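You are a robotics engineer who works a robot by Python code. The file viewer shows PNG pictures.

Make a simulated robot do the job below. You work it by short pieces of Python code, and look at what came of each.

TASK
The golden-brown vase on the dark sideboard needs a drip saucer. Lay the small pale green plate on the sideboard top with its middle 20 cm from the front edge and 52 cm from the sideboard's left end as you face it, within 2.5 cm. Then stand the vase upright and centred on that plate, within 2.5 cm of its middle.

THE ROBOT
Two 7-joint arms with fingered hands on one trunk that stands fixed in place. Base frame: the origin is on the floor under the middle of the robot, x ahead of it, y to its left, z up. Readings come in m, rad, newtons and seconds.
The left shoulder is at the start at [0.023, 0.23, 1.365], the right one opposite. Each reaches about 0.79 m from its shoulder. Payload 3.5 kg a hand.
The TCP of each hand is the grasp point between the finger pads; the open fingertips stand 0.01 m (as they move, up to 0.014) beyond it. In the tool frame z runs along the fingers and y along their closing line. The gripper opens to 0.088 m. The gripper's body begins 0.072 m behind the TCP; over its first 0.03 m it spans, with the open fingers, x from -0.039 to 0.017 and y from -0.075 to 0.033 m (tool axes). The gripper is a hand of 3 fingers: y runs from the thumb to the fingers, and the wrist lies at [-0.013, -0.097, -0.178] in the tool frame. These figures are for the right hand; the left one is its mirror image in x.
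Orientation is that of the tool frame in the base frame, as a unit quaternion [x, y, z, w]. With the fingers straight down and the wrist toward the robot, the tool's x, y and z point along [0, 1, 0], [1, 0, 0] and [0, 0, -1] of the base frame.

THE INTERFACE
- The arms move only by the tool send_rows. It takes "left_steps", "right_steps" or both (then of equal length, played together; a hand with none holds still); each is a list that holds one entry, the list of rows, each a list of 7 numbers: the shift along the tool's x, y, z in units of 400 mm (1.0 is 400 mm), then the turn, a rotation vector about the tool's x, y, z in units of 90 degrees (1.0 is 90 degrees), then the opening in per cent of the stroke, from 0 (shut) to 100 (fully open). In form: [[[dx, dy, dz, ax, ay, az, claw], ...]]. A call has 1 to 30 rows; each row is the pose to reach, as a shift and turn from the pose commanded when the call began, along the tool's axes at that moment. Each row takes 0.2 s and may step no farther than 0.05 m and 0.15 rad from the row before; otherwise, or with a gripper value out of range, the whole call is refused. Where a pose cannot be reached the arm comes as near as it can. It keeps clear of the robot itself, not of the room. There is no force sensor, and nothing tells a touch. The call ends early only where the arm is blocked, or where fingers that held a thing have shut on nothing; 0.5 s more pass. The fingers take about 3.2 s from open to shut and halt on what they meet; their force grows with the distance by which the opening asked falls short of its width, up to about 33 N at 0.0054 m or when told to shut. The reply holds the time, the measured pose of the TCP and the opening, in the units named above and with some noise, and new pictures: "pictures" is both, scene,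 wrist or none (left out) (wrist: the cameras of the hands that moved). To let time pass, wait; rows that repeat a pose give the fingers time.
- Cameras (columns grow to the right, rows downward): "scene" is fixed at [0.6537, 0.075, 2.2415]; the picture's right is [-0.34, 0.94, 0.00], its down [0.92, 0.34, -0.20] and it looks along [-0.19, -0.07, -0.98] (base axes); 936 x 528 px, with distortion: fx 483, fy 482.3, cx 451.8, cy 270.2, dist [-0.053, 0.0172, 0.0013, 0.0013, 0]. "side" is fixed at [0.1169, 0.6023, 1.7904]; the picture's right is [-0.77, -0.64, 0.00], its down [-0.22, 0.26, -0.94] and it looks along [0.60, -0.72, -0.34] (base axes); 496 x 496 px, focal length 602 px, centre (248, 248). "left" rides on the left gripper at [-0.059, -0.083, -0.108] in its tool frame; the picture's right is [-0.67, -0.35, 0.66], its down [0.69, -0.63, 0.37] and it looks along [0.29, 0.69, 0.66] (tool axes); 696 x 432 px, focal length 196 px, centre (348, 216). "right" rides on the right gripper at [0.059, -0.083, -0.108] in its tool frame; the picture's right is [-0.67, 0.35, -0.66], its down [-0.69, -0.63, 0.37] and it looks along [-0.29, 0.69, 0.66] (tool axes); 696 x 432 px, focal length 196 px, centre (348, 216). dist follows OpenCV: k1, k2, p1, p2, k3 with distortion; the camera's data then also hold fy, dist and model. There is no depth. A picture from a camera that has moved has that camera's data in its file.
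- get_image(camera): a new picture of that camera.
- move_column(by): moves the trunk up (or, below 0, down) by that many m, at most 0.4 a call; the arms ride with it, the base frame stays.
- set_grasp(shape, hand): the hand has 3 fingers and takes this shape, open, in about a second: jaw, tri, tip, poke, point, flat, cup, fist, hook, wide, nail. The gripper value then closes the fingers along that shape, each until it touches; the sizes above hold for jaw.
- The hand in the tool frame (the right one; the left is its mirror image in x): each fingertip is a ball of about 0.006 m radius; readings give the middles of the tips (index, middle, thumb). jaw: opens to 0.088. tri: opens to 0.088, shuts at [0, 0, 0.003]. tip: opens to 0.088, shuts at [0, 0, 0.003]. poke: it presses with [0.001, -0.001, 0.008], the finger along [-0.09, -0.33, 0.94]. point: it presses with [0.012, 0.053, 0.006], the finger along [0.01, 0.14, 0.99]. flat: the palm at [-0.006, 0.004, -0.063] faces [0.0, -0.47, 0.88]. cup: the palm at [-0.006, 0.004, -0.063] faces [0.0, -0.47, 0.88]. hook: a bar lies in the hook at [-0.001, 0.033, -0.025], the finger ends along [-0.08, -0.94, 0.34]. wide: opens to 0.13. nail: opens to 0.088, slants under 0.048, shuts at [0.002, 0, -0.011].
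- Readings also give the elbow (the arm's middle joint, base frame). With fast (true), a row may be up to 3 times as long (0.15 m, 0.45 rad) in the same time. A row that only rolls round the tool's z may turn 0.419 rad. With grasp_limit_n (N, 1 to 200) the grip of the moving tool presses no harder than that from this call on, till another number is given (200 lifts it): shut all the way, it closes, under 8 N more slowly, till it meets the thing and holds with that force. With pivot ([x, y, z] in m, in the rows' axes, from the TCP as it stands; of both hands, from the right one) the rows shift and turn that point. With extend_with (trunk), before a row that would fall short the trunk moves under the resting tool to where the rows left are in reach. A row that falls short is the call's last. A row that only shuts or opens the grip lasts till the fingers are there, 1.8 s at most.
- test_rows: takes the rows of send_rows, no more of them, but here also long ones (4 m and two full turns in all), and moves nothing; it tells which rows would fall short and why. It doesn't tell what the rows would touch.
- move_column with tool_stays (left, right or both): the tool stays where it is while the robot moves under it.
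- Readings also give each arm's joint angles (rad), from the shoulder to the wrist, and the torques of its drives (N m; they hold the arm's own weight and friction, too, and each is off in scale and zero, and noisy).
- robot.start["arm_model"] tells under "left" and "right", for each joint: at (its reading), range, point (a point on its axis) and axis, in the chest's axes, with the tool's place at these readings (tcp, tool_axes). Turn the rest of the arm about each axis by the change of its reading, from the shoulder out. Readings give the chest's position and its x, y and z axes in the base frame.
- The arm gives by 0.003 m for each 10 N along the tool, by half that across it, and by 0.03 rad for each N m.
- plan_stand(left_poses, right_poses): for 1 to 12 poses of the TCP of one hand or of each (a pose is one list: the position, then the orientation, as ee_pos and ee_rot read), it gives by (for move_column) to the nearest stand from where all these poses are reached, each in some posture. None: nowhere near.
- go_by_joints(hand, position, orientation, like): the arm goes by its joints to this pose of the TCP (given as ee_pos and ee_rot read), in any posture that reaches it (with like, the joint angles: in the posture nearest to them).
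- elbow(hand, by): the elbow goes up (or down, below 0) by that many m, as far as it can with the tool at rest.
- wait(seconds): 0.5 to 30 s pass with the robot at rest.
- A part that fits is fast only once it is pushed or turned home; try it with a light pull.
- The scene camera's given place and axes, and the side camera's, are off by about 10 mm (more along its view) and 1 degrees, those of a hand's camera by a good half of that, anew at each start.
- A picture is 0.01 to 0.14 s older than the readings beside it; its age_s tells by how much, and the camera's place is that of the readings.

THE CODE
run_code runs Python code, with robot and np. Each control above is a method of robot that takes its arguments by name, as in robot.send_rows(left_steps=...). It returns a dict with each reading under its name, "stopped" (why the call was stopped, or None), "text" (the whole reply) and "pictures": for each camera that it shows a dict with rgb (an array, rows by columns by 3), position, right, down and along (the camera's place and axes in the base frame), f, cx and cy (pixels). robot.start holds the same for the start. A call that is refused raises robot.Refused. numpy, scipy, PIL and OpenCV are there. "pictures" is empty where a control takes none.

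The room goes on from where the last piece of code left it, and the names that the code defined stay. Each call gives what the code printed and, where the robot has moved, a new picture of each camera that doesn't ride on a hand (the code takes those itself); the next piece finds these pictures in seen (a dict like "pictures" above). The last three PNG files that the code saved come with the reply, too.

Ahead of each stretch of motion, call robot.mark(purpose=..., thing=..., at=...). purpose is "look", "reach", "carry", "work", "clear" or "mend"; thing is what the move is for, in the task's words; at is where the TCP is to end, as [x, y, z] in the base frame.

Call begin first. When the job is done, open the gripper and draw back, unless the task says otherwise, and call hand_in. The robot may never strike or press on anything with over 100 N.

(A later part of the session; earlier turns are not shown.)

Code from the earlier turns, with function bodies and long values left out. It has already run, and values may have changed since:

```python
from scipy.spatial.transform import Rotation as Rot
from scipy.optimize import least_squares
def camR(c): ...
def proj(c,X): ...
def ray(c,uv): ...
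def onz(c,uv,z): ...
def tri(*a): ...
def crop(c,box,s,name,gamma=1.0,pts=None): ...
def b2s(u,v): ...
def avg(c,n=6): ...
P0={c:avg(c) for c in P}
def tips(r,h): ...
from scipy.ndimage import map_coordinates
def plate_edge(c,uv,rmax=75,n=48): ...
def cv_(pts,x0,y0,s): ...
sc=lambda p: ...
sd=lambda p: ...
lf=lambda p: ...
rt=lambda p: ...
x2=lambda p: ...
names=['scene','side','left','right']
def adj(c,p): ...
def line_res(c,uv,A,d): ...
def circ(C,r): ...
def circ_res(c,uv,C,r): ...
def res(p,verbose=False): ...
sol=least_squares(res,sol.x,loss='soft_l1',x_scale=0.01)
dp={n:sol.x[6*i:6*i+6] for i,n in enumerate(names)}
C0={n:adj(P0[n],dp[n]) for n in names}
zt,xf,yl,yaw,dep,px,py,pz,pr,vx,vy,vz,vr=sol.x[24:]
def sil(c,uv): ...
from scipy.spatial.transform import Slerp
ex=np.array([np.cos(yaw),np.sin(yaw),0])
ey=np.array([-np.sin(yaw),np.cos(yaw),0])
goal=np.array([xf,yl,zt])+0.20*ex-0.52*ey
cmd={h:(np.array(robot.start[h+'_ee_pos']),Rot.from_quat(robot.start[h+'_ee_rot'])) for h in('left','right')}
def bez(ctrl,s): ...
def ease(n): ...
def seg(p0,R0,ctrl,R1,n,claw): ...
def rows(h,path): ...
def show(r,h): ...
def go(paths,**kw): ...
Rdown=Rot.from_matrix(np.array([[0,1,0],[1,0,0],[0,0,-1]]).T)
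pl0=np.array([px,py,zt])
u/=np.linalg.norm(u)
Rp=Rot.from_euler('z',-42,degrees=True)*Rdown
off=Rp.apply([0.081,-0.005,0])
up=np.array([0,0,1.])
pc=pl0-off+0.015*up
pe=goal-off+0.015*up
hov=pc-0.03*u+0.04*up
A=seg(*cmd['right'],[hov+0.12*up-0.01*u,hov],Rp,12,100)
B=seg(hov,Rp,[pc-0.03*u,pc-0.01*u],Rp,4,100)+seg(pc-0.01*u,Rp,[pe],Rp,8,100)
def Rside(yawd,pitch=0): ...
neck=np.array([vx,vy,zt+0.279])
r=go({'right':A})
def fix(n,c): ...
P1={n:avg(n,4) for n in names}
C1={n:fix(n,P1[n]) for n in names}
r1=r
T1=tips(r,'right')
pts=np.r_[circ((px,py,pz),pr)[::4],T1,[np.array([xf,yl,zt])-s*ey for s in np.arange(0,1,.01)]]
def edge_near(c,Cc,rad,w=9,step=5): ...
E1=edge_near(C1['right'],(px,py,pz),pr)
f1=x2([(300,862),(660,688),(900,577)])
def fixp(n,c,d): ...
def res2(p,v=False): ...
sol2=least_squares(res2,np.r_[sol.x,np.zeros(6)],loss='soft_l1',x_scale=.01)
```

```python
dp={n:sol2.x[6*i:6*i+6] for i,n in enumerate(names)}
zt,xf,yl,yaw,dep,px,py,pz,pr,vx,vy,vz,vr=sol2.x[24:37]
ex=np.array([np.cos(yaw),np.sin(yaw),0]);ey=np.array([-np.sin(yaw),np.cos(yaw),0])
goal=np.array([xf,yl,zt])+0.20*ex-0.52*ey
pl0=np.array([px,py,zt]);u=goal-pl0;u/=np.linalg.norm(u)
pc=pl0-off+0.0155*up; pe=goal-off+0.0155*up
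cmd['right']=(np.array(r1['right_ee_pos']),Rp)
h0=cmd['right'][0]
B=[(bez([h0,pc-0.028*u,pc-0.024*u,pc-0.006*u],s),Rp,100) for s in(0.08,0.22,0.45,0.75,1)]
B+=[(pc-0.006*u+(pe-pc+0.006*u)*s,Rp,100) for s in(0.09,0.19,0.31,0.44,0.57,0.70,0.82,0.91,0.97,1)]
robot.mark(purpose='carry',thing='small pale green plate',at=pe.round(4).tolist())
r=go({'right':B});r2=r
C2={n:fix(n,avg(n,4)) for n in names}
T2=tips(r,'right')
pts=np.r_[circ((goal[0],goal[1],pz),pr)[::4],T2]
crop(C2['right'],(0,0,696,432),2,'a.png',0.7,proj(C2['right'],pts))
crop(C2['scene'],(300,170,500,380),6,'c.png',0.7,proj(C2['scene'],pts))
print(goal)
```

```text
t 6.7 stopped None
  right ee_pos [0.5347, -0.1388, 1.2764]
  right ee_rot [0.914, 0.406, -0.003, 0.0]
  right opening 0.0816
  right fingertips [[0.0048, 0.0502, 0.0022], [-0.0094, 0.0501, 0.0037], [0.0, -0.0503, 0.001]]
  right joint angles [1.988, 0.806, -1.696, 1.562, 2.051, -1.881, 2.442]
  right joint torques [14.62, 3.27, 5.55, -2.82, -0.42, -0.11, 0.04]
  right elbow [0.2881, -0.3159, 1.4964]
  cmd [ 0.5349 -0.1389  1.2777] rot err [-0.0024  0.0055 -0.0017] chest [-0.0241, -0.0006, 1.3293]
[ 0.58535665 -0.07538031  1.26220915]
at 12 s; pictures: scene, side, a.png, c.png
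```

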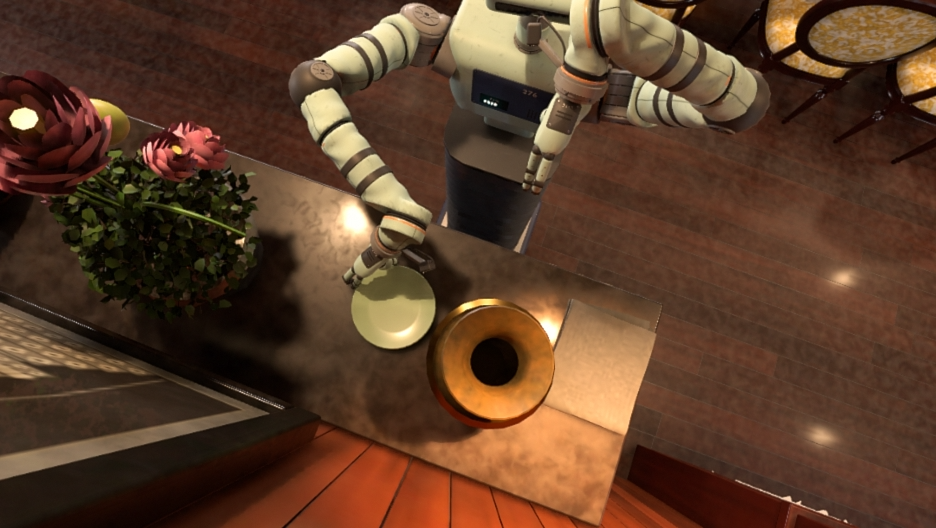

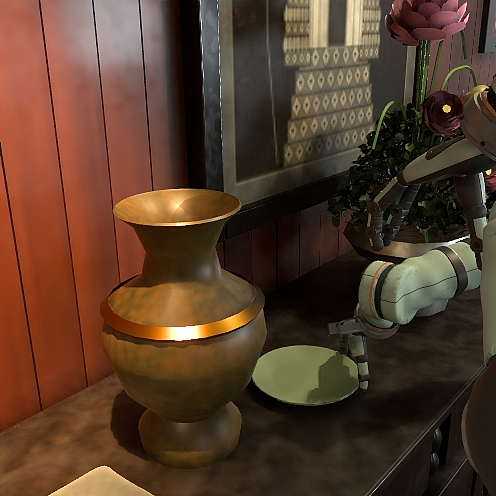

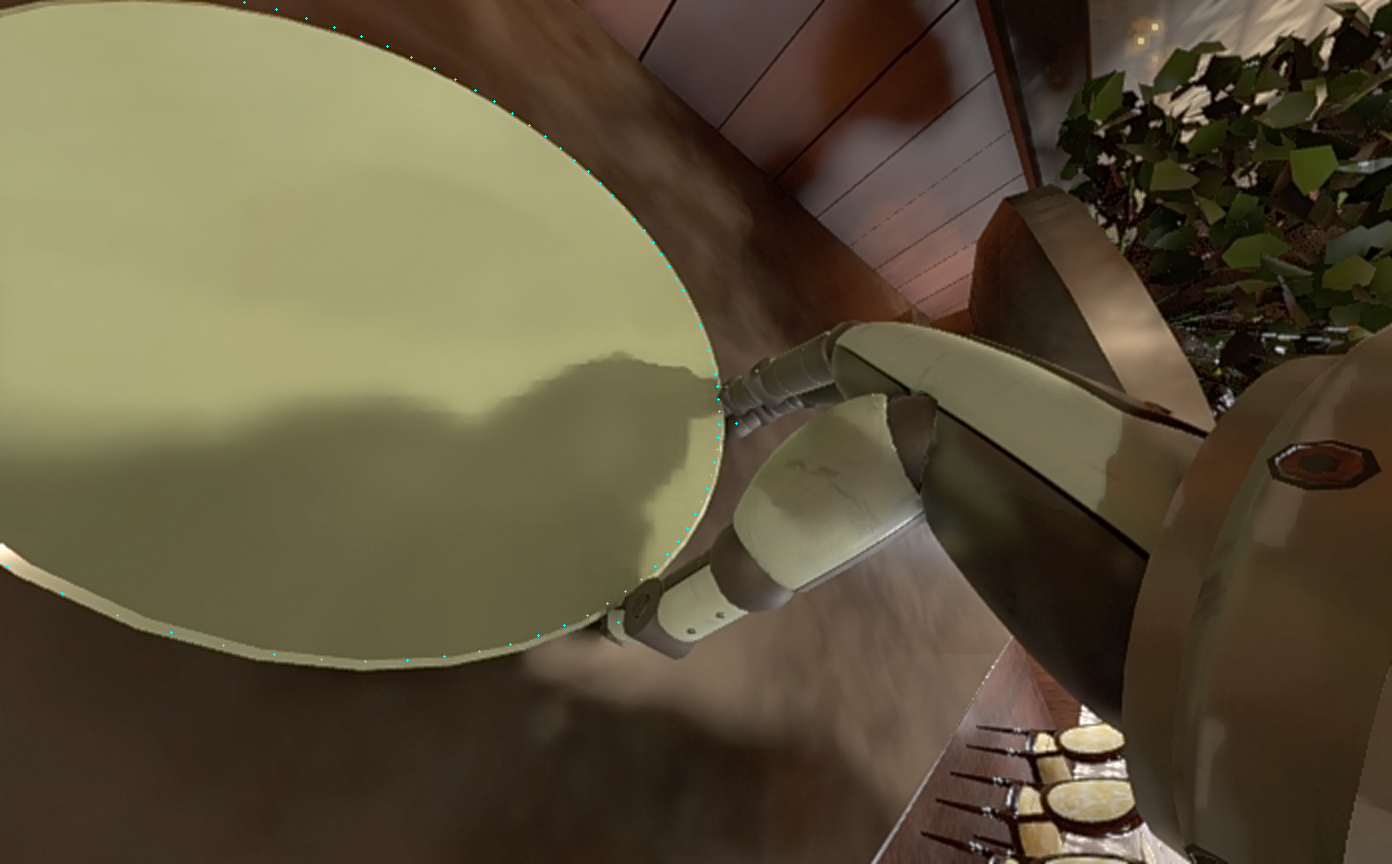

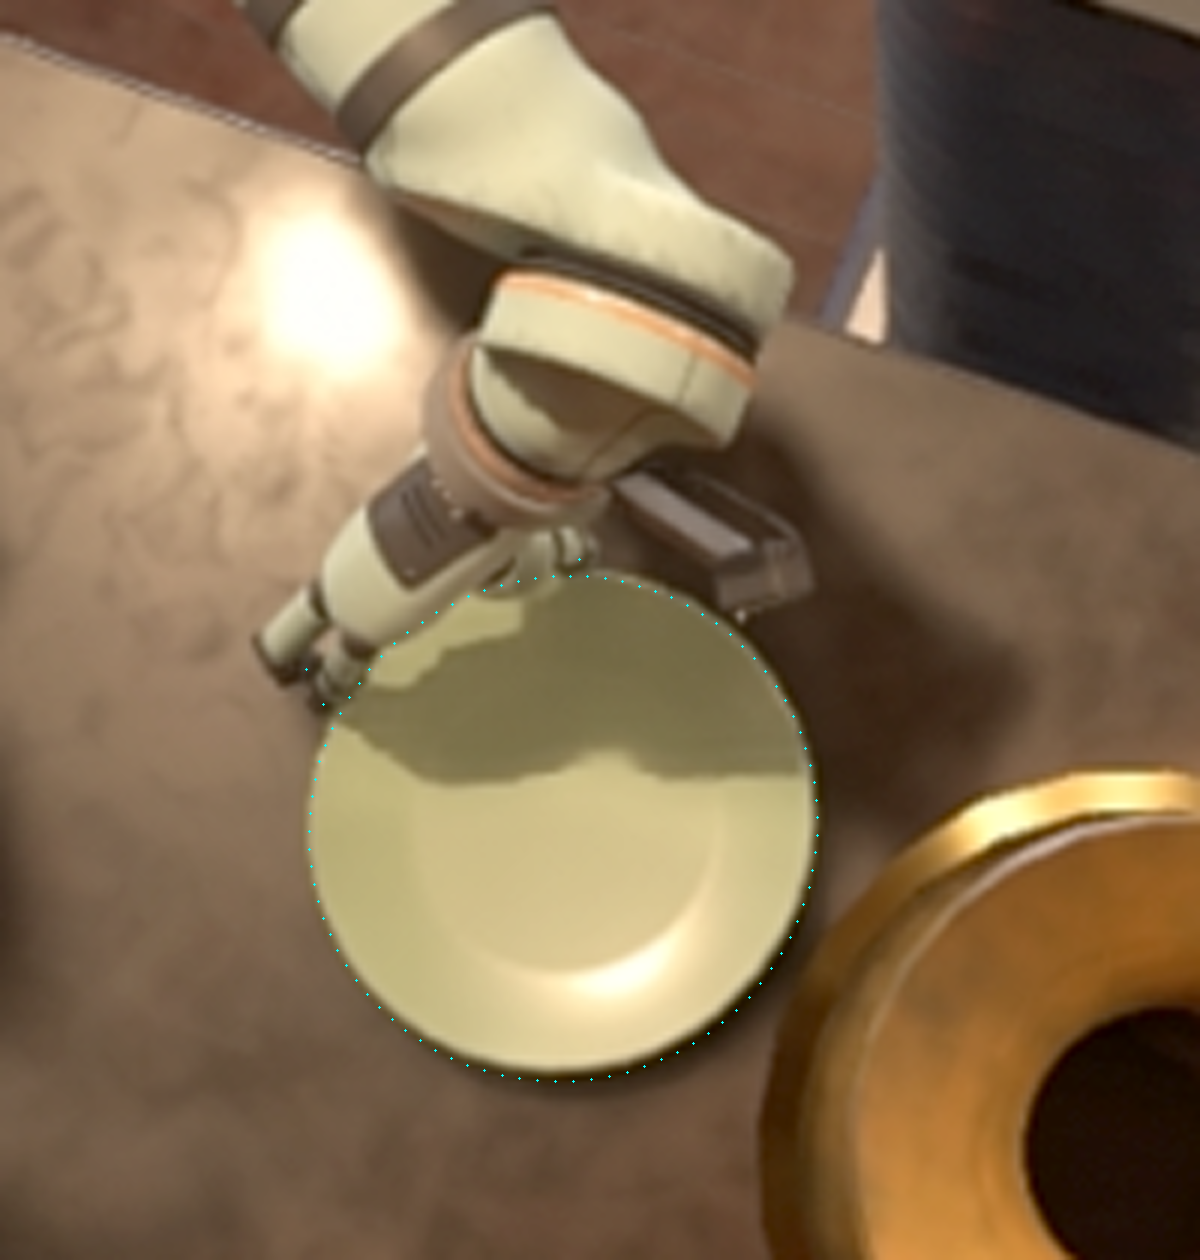

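```python
p0=cmd['right'][0];park=np.array([0.39,-0.275,1.35])
Cr=seg(p0,Rp,[p0-0.05*u+0.005*up,park],Rot.from_euler('z',-5,degrees=True)*Rdown,10,100)
# hold the turn back until the fingers are off the rim
sl=Slerp([0,1],Rot.concatenate([Rp,Cr[-1][1]]))
Cr=[(p,sl(s),c) for (p,_,c),s in zip(Cr,(0,0.02,0.1,0.24,0.41,0.58,0.74,0.87,0.96,1))]
t=robot.test_rows(right_steps=rows('right',Cr))['text'];print(t)
assert 'every row' in t
robot.mark(purpose='clear',thing='small pale green plate',at=park.tolist())
r=go({'right':Cr})
Rg=Rside(-35);zg=Rg.apply([0,0,1]);yg=Rg.apply([0,1,0])
neck=np.array([vx,vy,1.5385]);pre=neck-0.095*zg
robot.mark(purpose='reach',thing='golden-brown vase',at=neck.round(4).tolist())
r=robot.set_grasp(shape='wide',hand='left');show(r,'left')
cmd['left']=(np.array(r['left_ee_pos']),cmd['left'][1])
L=seg(*cmd['left'],[pre-0.06*zg,pre],Rg,17,100)
t=robot.test_rows(left_steps=rows('left',L))['text'];print(t)
assert 'every row' in t
r=go({'left':L});r3=r
P3={n:avg(n,4) for n in names};C3={n:fix(n,P3[n]) for n in names}
prof=[(0.066,1.262),(0.070,1.282),(0.105,1.423),(0.103,1.467),(0.093,1.479),(0.049,1.513),(0.0425,1.539),(0.055,1.570),(vr,vz)]
pts=np.concatenate([circ((vx,vy,h),q)[::4] for q,h in prof[3:]]+[tips(r,'left')])
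crop(C3['left'],(0,0,696,432),2,'a.png',0.7,proj(C3['left'],pts))
crop(C3['scene'],(330,220,620,450),5,'c.png',0.7,proj(C3['scene'],pts))
crop(C3['side'],(0,150,496,496),3,'b.png',0.7,proj(C3['side'],pts))
```

```text
every row is in reach
right fingertips at the last pose, as now bent (base frame): [[0.44, -0.275, 1.347], [0.439, -0.289, 1.346], [0.344, -0.27, 1.348]]
t 16.5 stopped None
  right ee_pos [0.3881, -0.276, 1.3498]
  right ee_rot [0.739, 0.673, -0.002, 0.0]
  right opening 0.0866
  right fingertips [[0.0048, 0.0502, 0.0022], [-0.0094, 0.0501, 0.0037], [0.0, -0.0503, 0.001]]
  right joint angles [1.951, 1.669, -1.395, 2.215, 2.091, -1.667, 1.59]
  right joint torques [7.96, -0.45, 5.11, -2.57, -0.34, 0.05, 0.01]
  right elbow [0.1107, -0.4971, 1.4763]
  cmd [ 0.39  -0.275  1.35 ] rot err [-0.0027  0.003  -0.0061] chest [-0.0258, -0.0014, 1.3302]
t 17.4 stopped None
  left ee_pos [0.3324, 0.0915, 1.5934]
  left ee_rot [0.707, 0.707, 0.0, -0.001]
  left opening 0.1186
  left fingertips [[-0.0048, 0.0662, -0.007], [0.0091, 0.0684, -0.0087], [0.0012, -0.0697, -0.0122]]
  left joint angles [2.578, 1.009, -1.393, 1.468, -1.998, 2.265, -2.894]
  left joint torques [7.04, 0.5, 2.65, -3.29, -0.3, -0.31, -0.05]
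  left elbow [0.1541, 0.3345, 1.6205]
  cmd [0.329  0.0923 1.5938] rot err [0.0014 0.0014 0.    ] chest [-0.0258, -0.0009, 1.3299]
every row is in reach
left fingertips at the last pose, as now bent (base frame): [[0.579, 0.25, 1.546], [0.579, 0.252, 1.532], [0.497, 0.137, 1.541]]
t 22.3 stopped None
  left ee_pos [0.5469, 0.1878, 1.5419]
  left ee_rot [0.213, 0.675, -0.211, 0.675]
  left opening 0.1292
  left fingertips [[-0.0053, 0.0699, -0.0124], [0.0094, 0.0709, -0.0113], [-0.0005, -0.0717, -0.013]]
  left joint angles [2.632, 1.236, -2.304, 2.014, -2.866, 1.025, 0.082]
  left joint torques [8.57, -2.49, 4.14, -3.8, -0.49, -0.01, -0.11]
  left elbow [0.1358, 0.4021, 1.5874]
  cmd [0.5508 0.1859 1.5385] rot err [ 0.0027 -0.0009  0.0022] chest [-0.0267, -0.0, 1.3292]
at 22 s; pictures: scene, side, a.png, c.png, b.png
```

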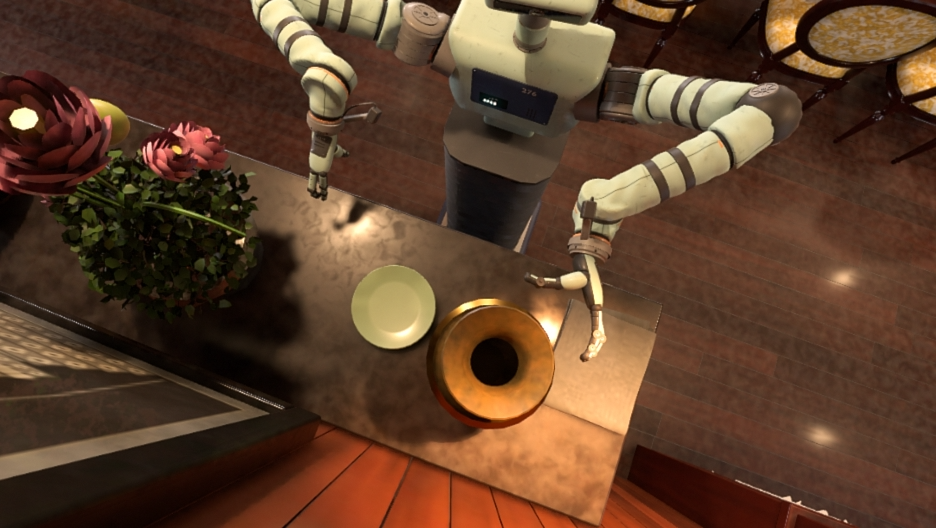

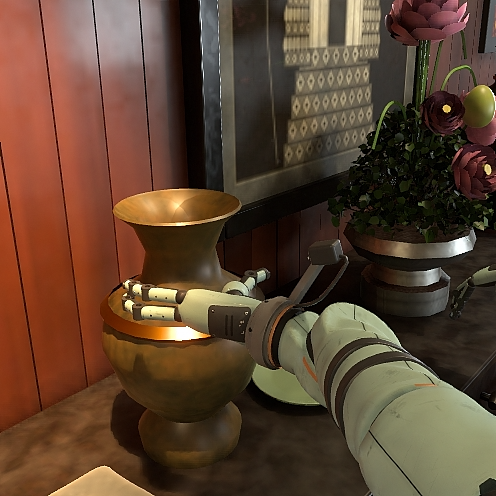

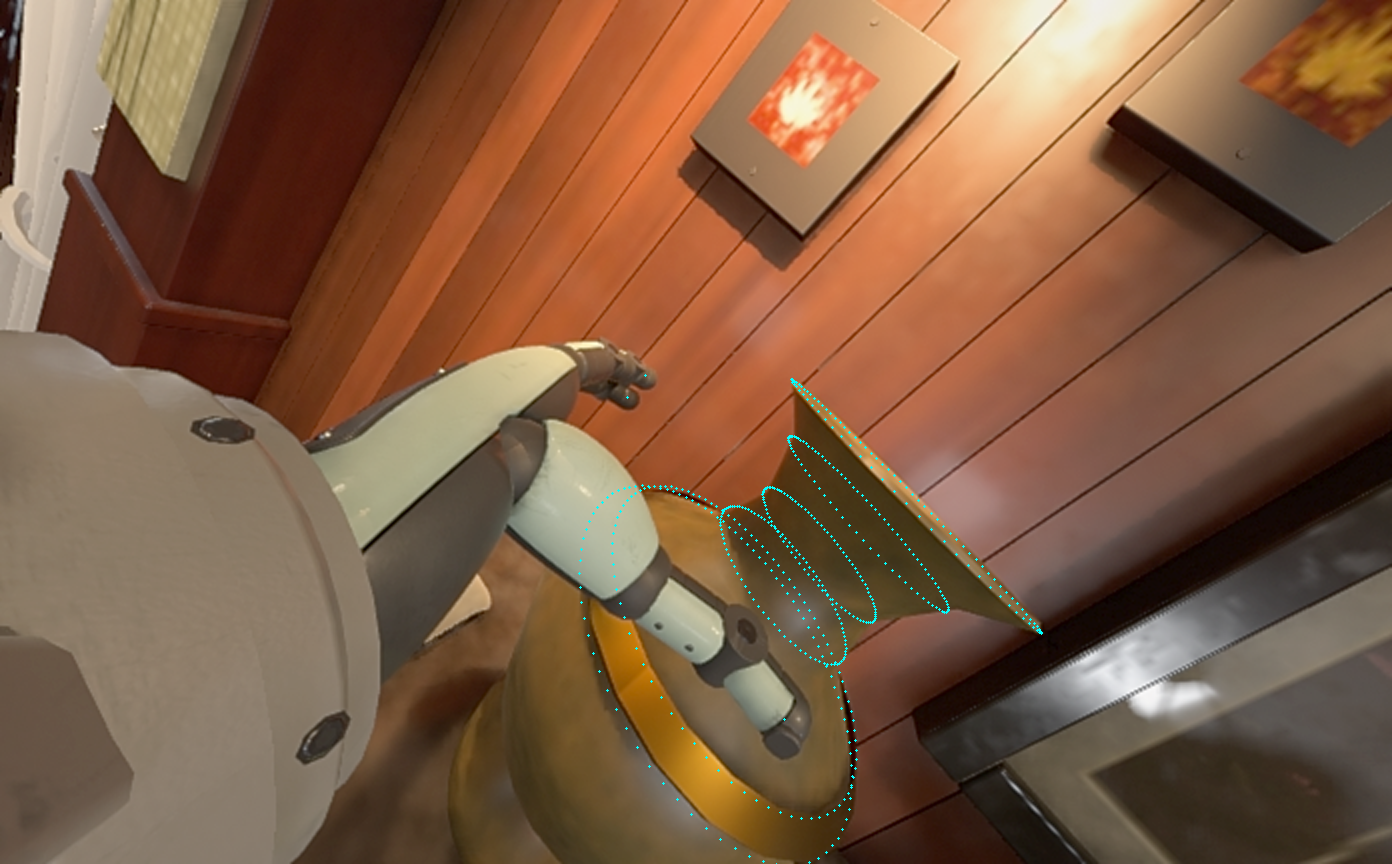

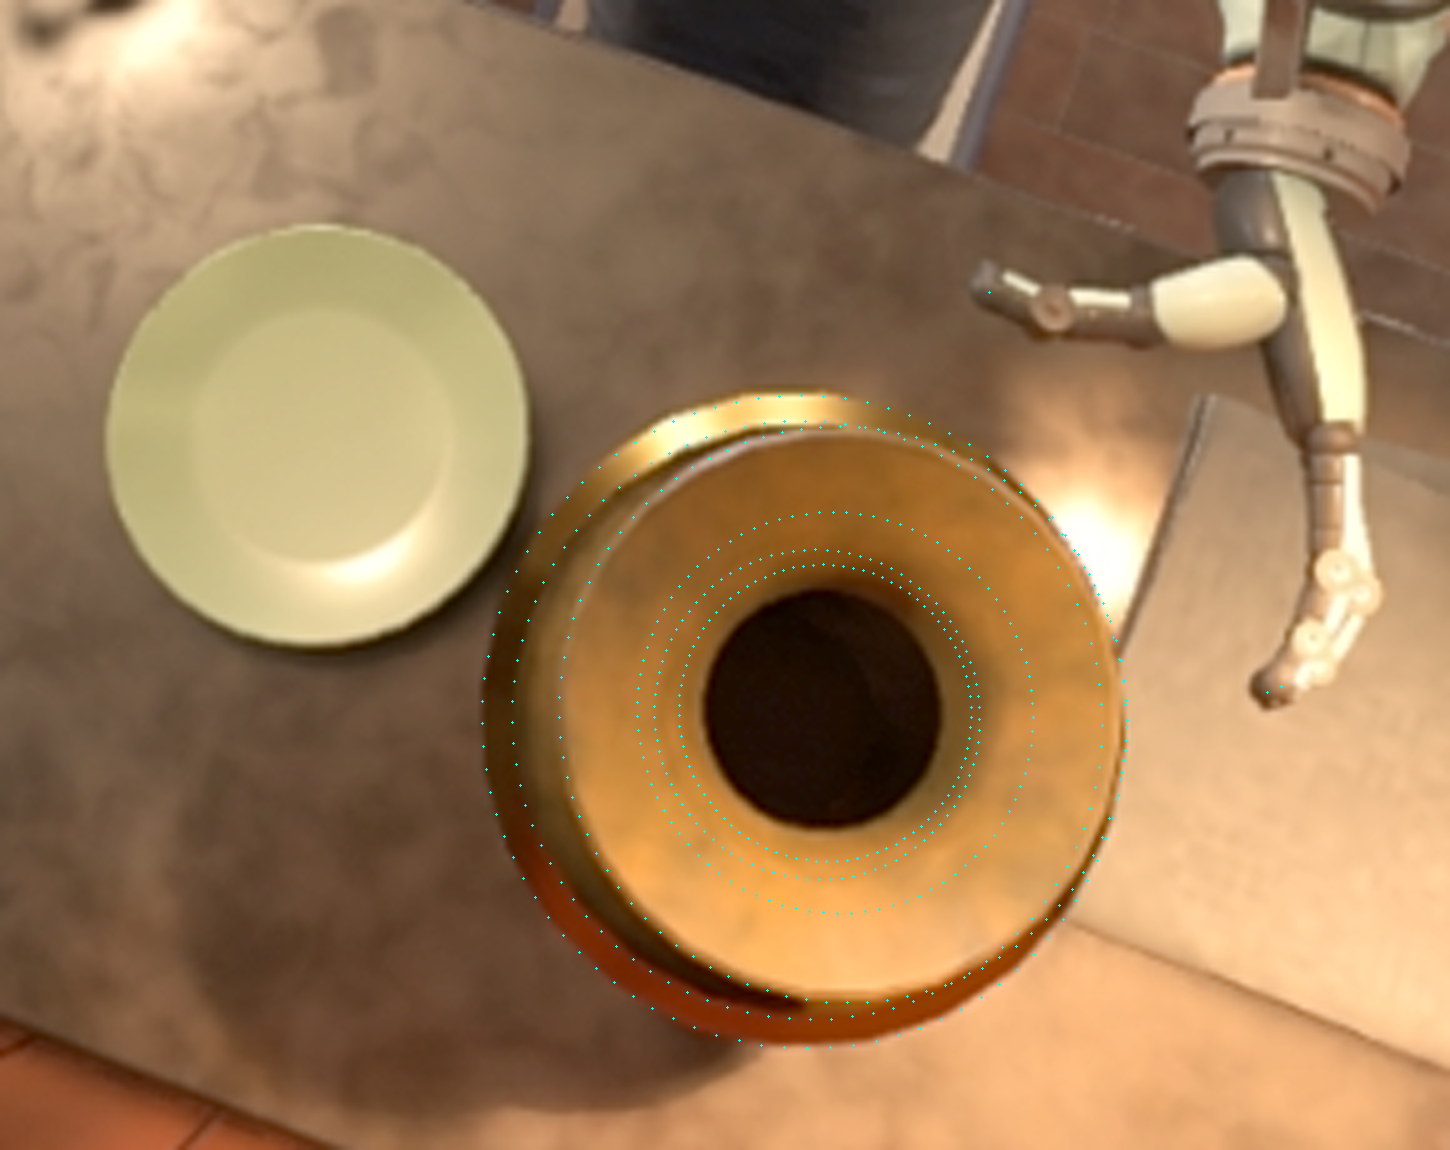

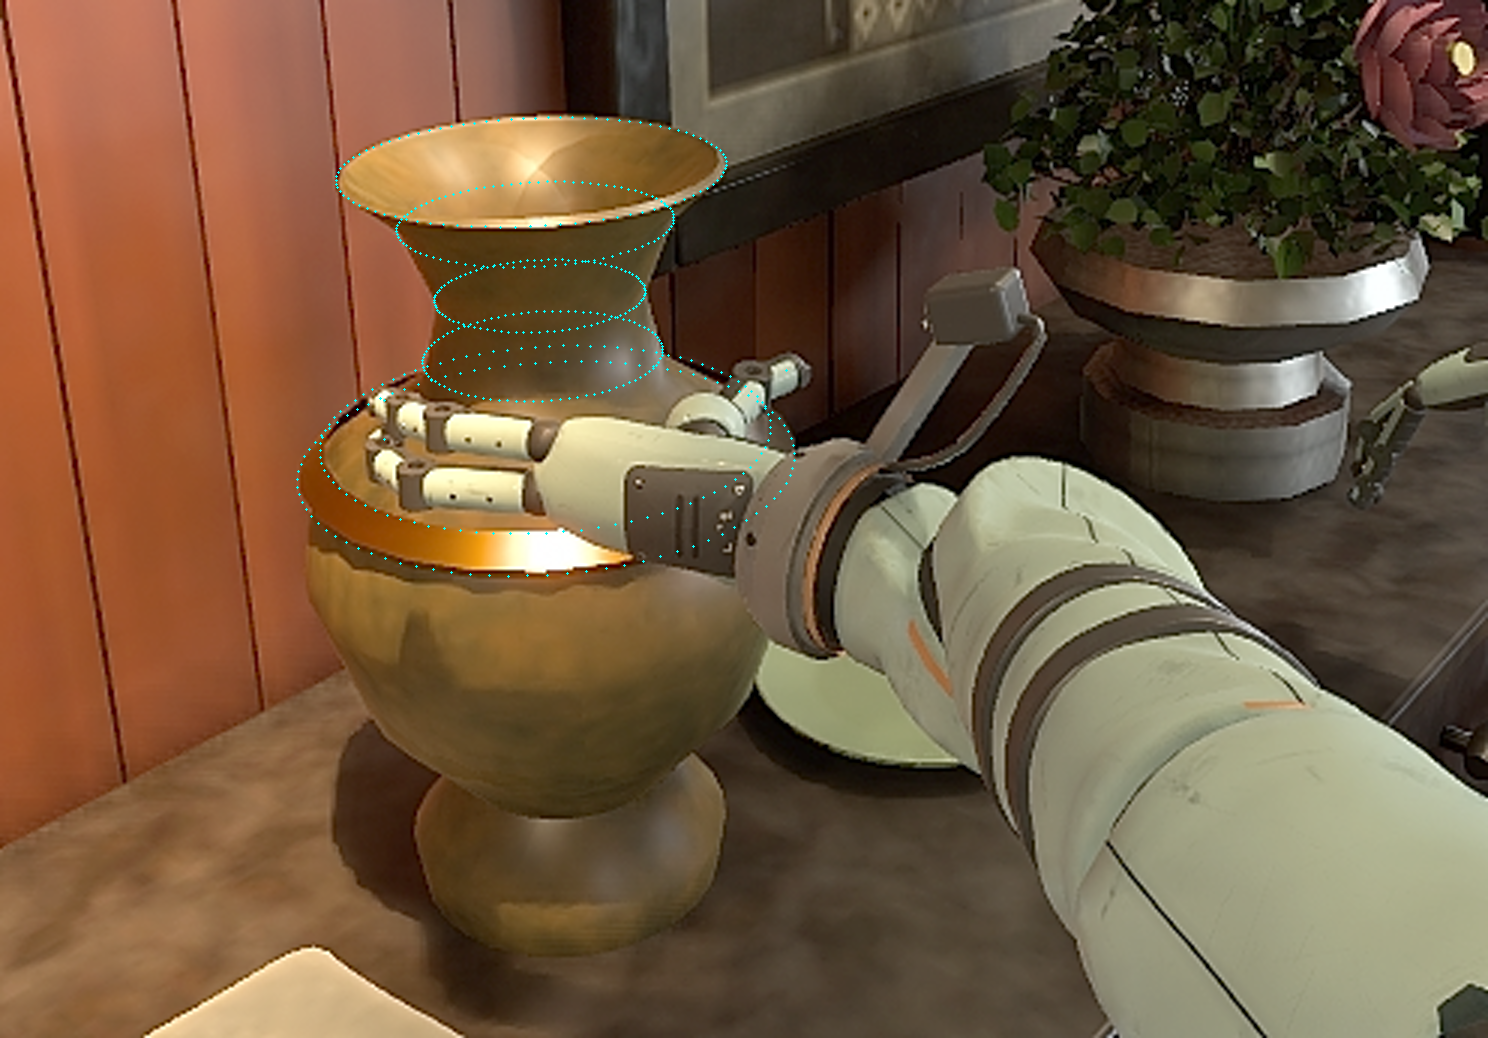

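```python
def fit_plate(C,c0,cams):
    E={n:edge_near(C[n],c0,pr,w=6) for n in cams}
    s=least_squares(lambda p:np.concatenate([circ_res(C[n],E[n],(p[0],p[1],pz),pr) for n in cams]),c0[:2],loss='cauchy',x_scale=.01)
    return s.x
pl1=fit_plate(C3,np.r_[goal[:2],pz],['scene']);print('plate',pl1,fit_plate(C3,np.r_[goal[:2],pz],['right']),goal)
c5=lambda p:cv_(p,330,220,5)
pm=np.array(r3['left_ee_pos'])
o=onz(C3['scene'],c5([(988,283),(1270,690),(985,308),(1045,337),(1145,347),(1210,350),(1260,340),(1280,400),(1303,445),(1310,550),(1295,635),(1052,312),(1270,300),(1332,438),(1335,570)]),pm[2])
print(Rg.inv().apply(o-pm).round(4))
AM=robot.start['arm_model']
def fk(h,q,cp,ca):
    m=AM[h];p=np.array(m['tcp']);R=np.array(m['tool_axes']).T
    for i in range(6,-1,-1):
        Q=Rot.from_rotvec(np.array(m['axis'][i])*(q[i]-m['at'][i])).as_matrix();o=np.array(m['point'][i])
        p=o+Q@(p-o);R=Q@R
    A=np.array(ca).T
    return np.array(cp)+A@p,A@R
print('fk',fk('left',r3['left_joint angles'],r3['chest position'],r3['chest axes'])[0],'cam',P3['left']['position']-Rg.apply([-0.059,-0.083,-0.108]),pm)
cmd['left']=(pm,Rg)
tgt=np.r_[pl1,1.5385]
L=seg(pm,Rg,[neck],Rg,5,100)+seg(neck,Rg,[neck+.05*up],Rg,4,100)+seg(neck+.05*up,Rg,[tgt+.05*up],Rg,8,100)+seg(tgt+.05*up,Rg,[tgt],Rg,3,100)+seg(tgt,Rg,[tgt-.16*zg],Rg,7,100)
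print(robot.test_rows(left_steps=rows('left',L))['text'])
crop(C3['right'],(0,0,696,432),2,'a.png',0.7,proj(C3['right'],circ((*pl1,pz),pr)[::4]))
```

```text
plate [ 0.58324818 -0.07728071] [ 0.57954801 -0.07576687] [ 0.58535665 -0.07538031  1.26220915]
[[ 0.     -0.0742 -0.0144]
 [ 0.      0.0696 -0.0105]
 [ 0.     -0.0686 -0.0091]
 [ 0.     -0.0513 -0.0187]
 [ 0.     -0.0319 -0.0415]
 [ 0.     -0.0201 -0.057 ]
 [ 0.     -0.0139 -0.0712]
 [ 0.      0.0038 -0.0651]
 [ 0.      0.0184 -0.0625]
 [ 0.      0.0442 -0.0451]
 [ 0.      0.0613 -0.0262]
 [ 0.     -0.0562 -0.0249]
 [ 0.     -0.0218 -0.0812]
 [ 0.      0.0217 -0.0709]
 [ 0.      0.053  -0.0476]]
fk [0.54593974 0.19013946 1.54319058] cam [0.54817527 0.18874336 1.5412    ] [0.5469 0.1878 1.5419]
every row is in reach
left fingertips at the last pose, as now bent (base frame): [[0.483, 0.078, 1.542], [0.484, 0.078, 1.528], [0.401, -0.037, 1.537]]
at 22 s; pictures: scene, side, a.png
```

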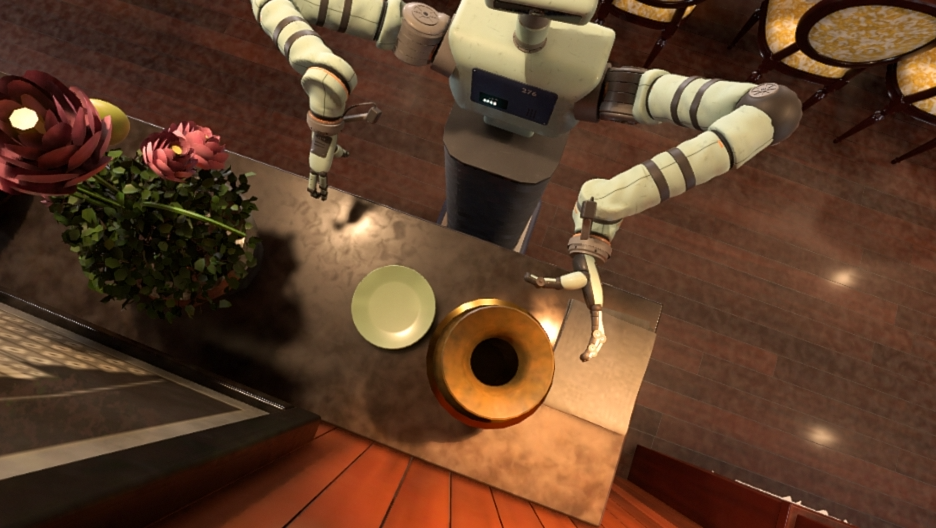

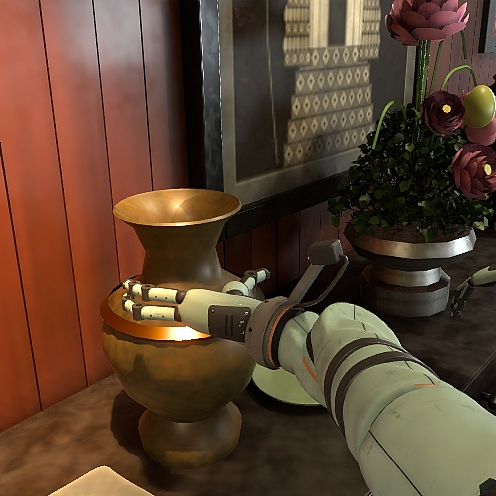

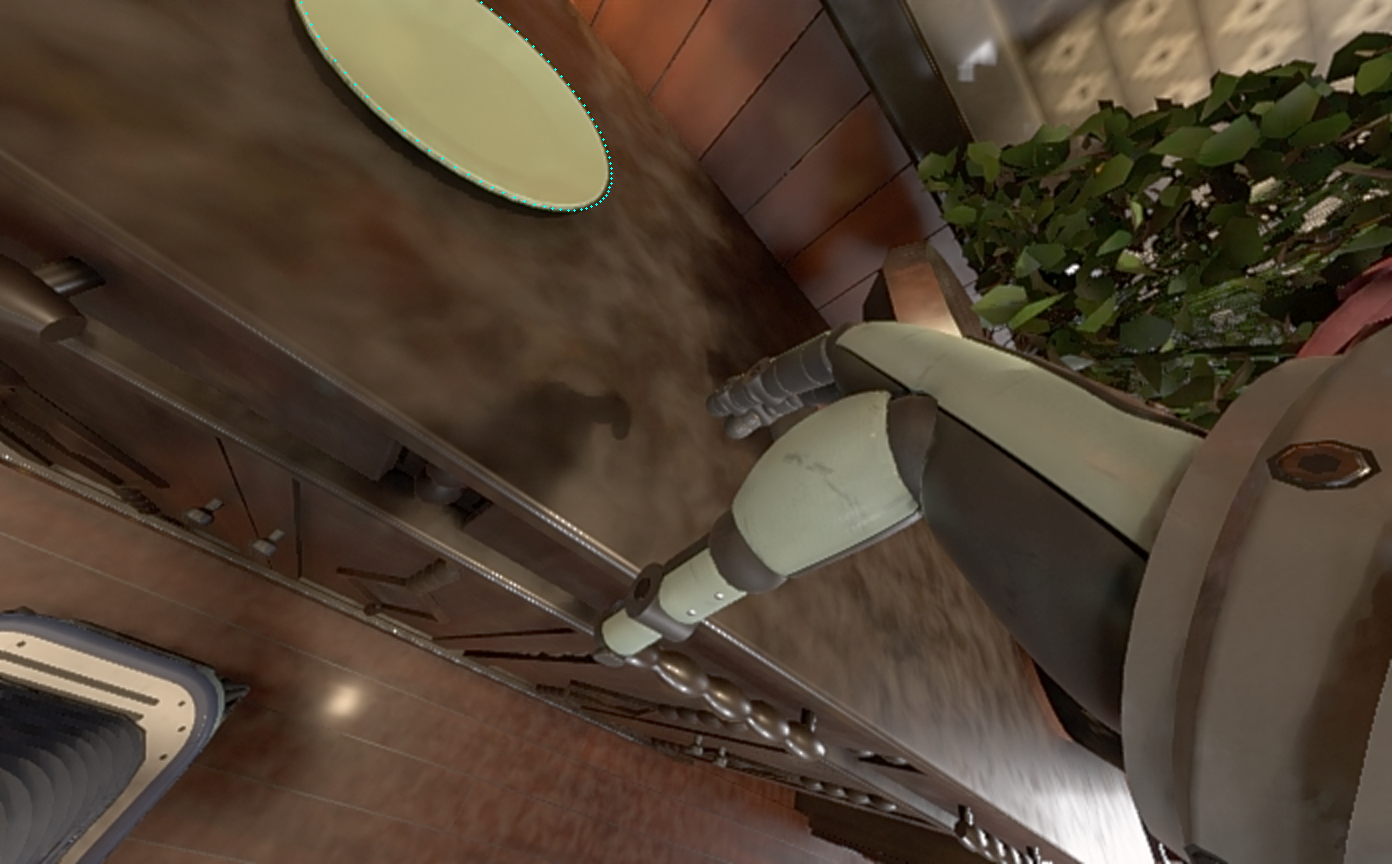

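```python
def ontool(c,uv,p,R,xt):
    d=R.inv().apply(ray(c,uv));o=R.inv().apply(np.array(c['position'])-p)
    return (o+d*((np.array(xt)-o[0])/d[:,0])[:,None])[:,1:]
Cs=fix('side',P0['side']);ps=P0['left']['position']-Rdown.apply([-0.059,-0.083,-0.108]);print(ps)
print('middle',ontool(Cs,sd([(1205,85),(1122,175),(1117,247),(1133,284)]),ps,Rdown,[.012,.018,.017,.009]).round(4).tolist())
print('index',ontool(Cs,sd([(1193,182),(1163,238),(1158,270)]),ps,Rdown,[0,.001,-.005]).round(4).tolist())
print('thumb',ontool(Cs,sd([(1400,80),(1425,180),(1435,283),(1445,345)]),ps,Rdown,[-.008,-.004,.007,0]).round(4).tolist())
crop(Cs,(350,110,496,290),8,'a.png',0.6)
crop(C3['scene'],(515,235,625,370),10,'b.png',1.2)
crop(fix('left',P0['left']),(240,150,440,390),5,'c.png',0.6)
```

```text
[0.3308 0.0919 1.5957]
middle [[0.0273, -0.0648], [0.05, -0.0338], [0.0507, -0.0096], [0.0484, 0.0047]]
index [[0.0346, -0.0301], [0.0431, -0.01], [0.0471, 0.0035]]
thumb [[-0.024, -0.0701], [-0.0361, -0.043], [-0.0464, -0.0166], [-0.0492, 0.0042]]
at 22 s; pictures: a.png, b.png, c.png
```

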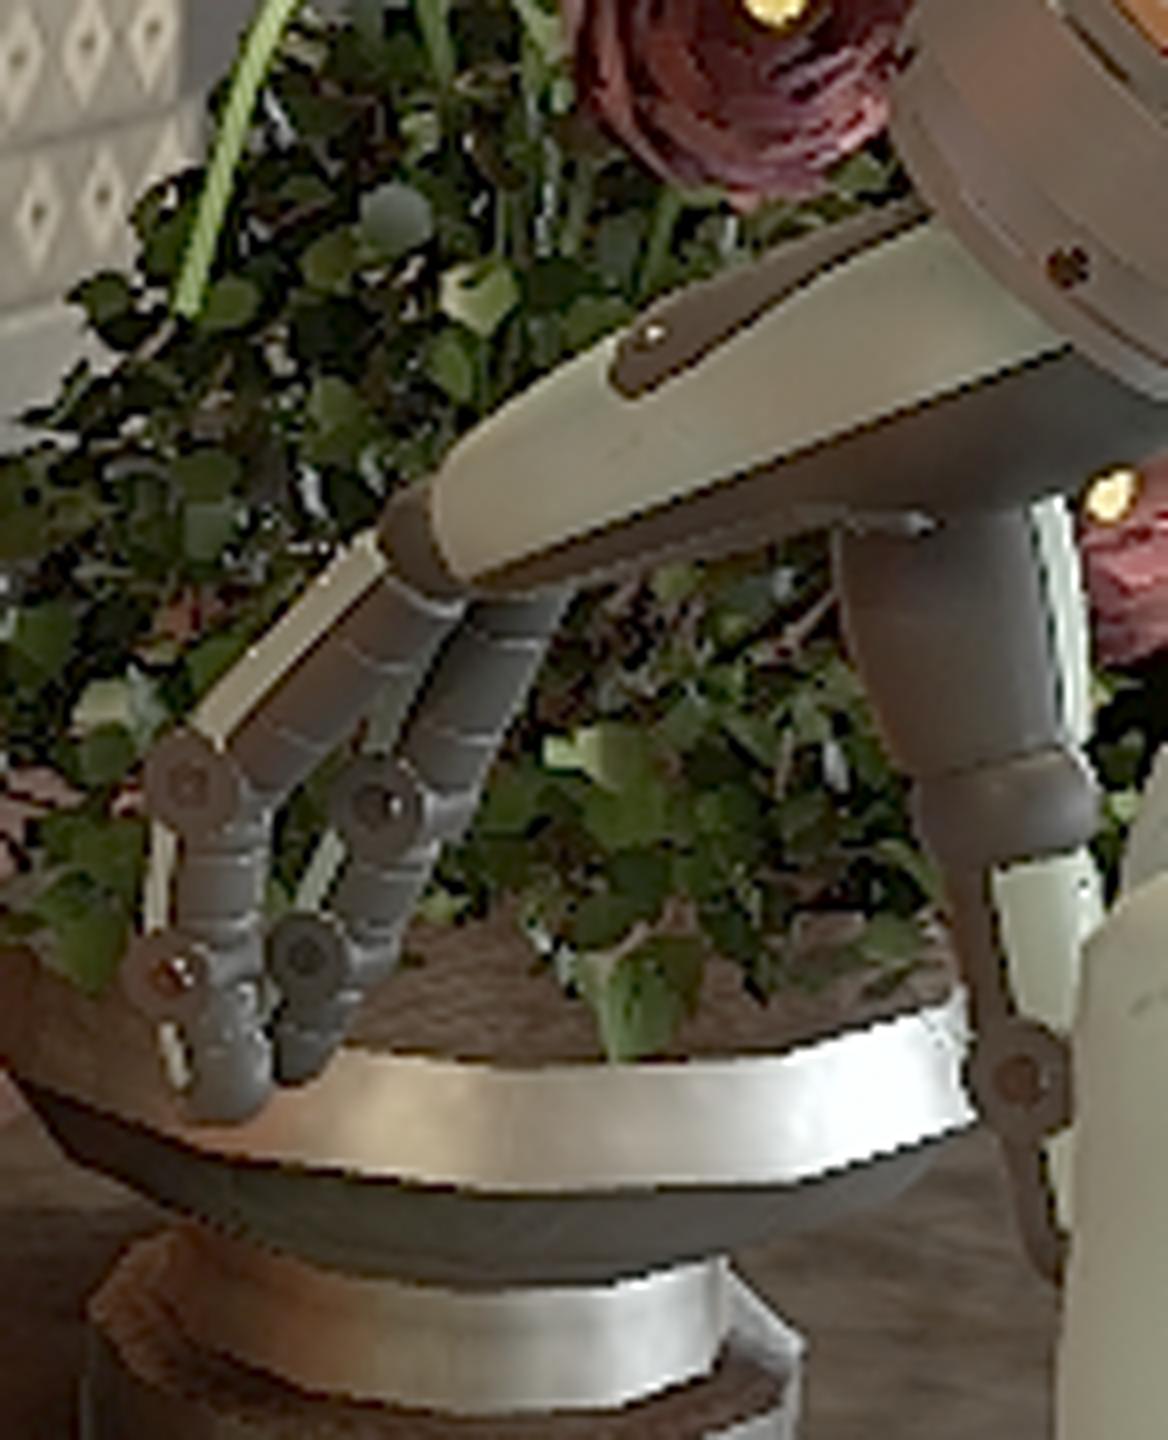

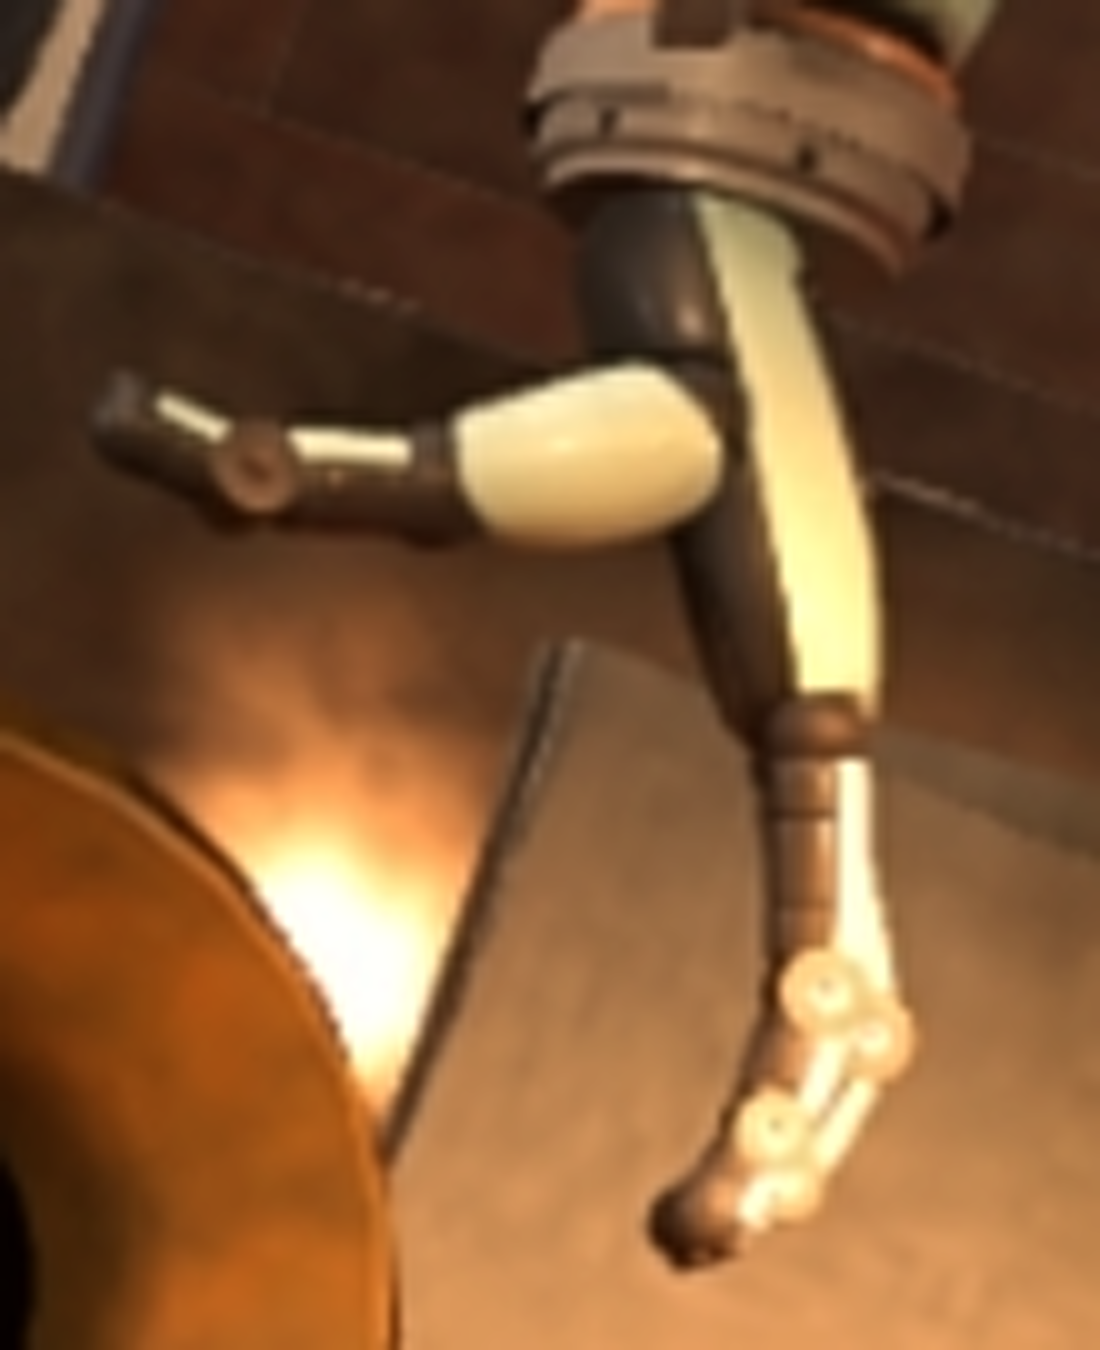

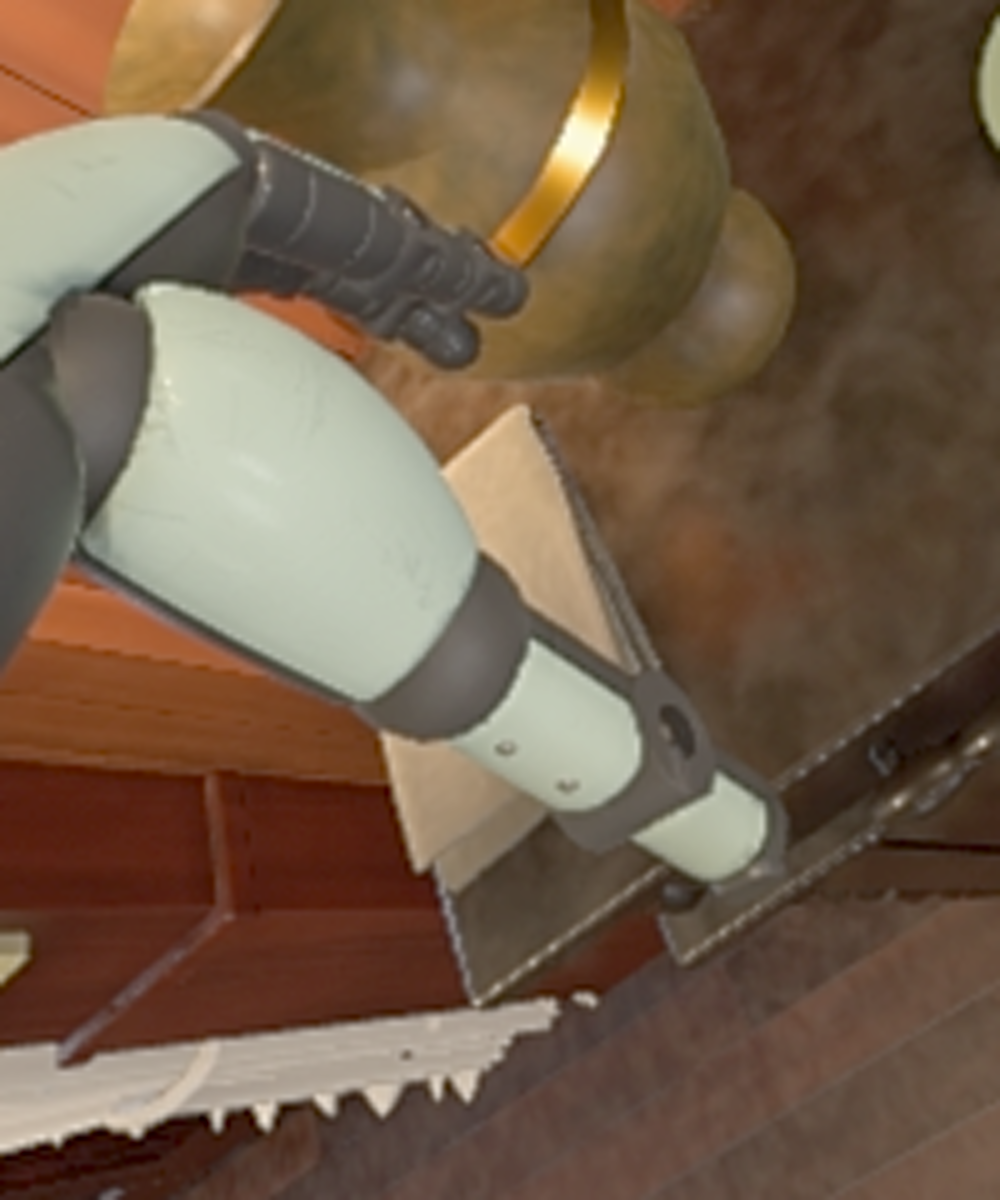

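```python
gp=np.array([vx,vy,1.541])-0.003*yg+0.001*zg
robot.mark(purpose='reach',thing='golden-brown vase',at=gp.round(4).tolist())
L=seg(pm,Rg,[gp],Rg,6,100)+[(gp,Rg,0)]
r=go({'left':L});r4=r
def look(r,vc=None):
    Pn={n:avg(n,4) for n in names};Cn={n:fix(n,Pn[n]) for n in names}
    d=np.zeros(3) if vc is None else vc
    pts=np.concatenate([circ(np.array((vx,vy,h))+d,q)[::4] for q,h in (prof[0],prof[3],prof[-1])]+[tips(r,'left')])
    crop(Cn['left'],(0,0,696,432),2,'a.png',0.7,proj(Cn['left'],pts))
    crop(Cn['side'],(0,120,496,496),3,'b.png',0.7,proj(Cn['side'],pts))
    crop(Cn['scene'],(270,190,620,450),4,'c.png',0.7,proj(Cn['scene'],pts))
    return Pn,Cn
P4,C4=look(r)
```

```text
t 26.7 stopped None
  left ee_pos [0.6283, 0.1315, 1.5388]
  left ee_rot [0.212, 0.675, -0.214, 0.674]
  left opening 0.0798
  left fingertips [[-0.0038, 0.0432, 0.0043], [0.0092, 0.045, 0.0031], [-0.0002, -0.0466, 0.0022]]
  left joint angles [2.416, 0.951, -2.159, 1.662, -2.8, 0.972, 0.101]
  left joint torques [12.05, -1.62, 5.23, -3.64, -0.72, -0.67, -0.3]
  left elbow [0.2076, 0.3341, 1.5795]
  cmd [0.6277 0.1284 1.541 ] rot err [-0.0023  0.0022 -0.0009] chest [-0.0253, 0.0011, 1.3287]
at 27 s; pictures: scene, side, a.png, b.png, c.png
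```

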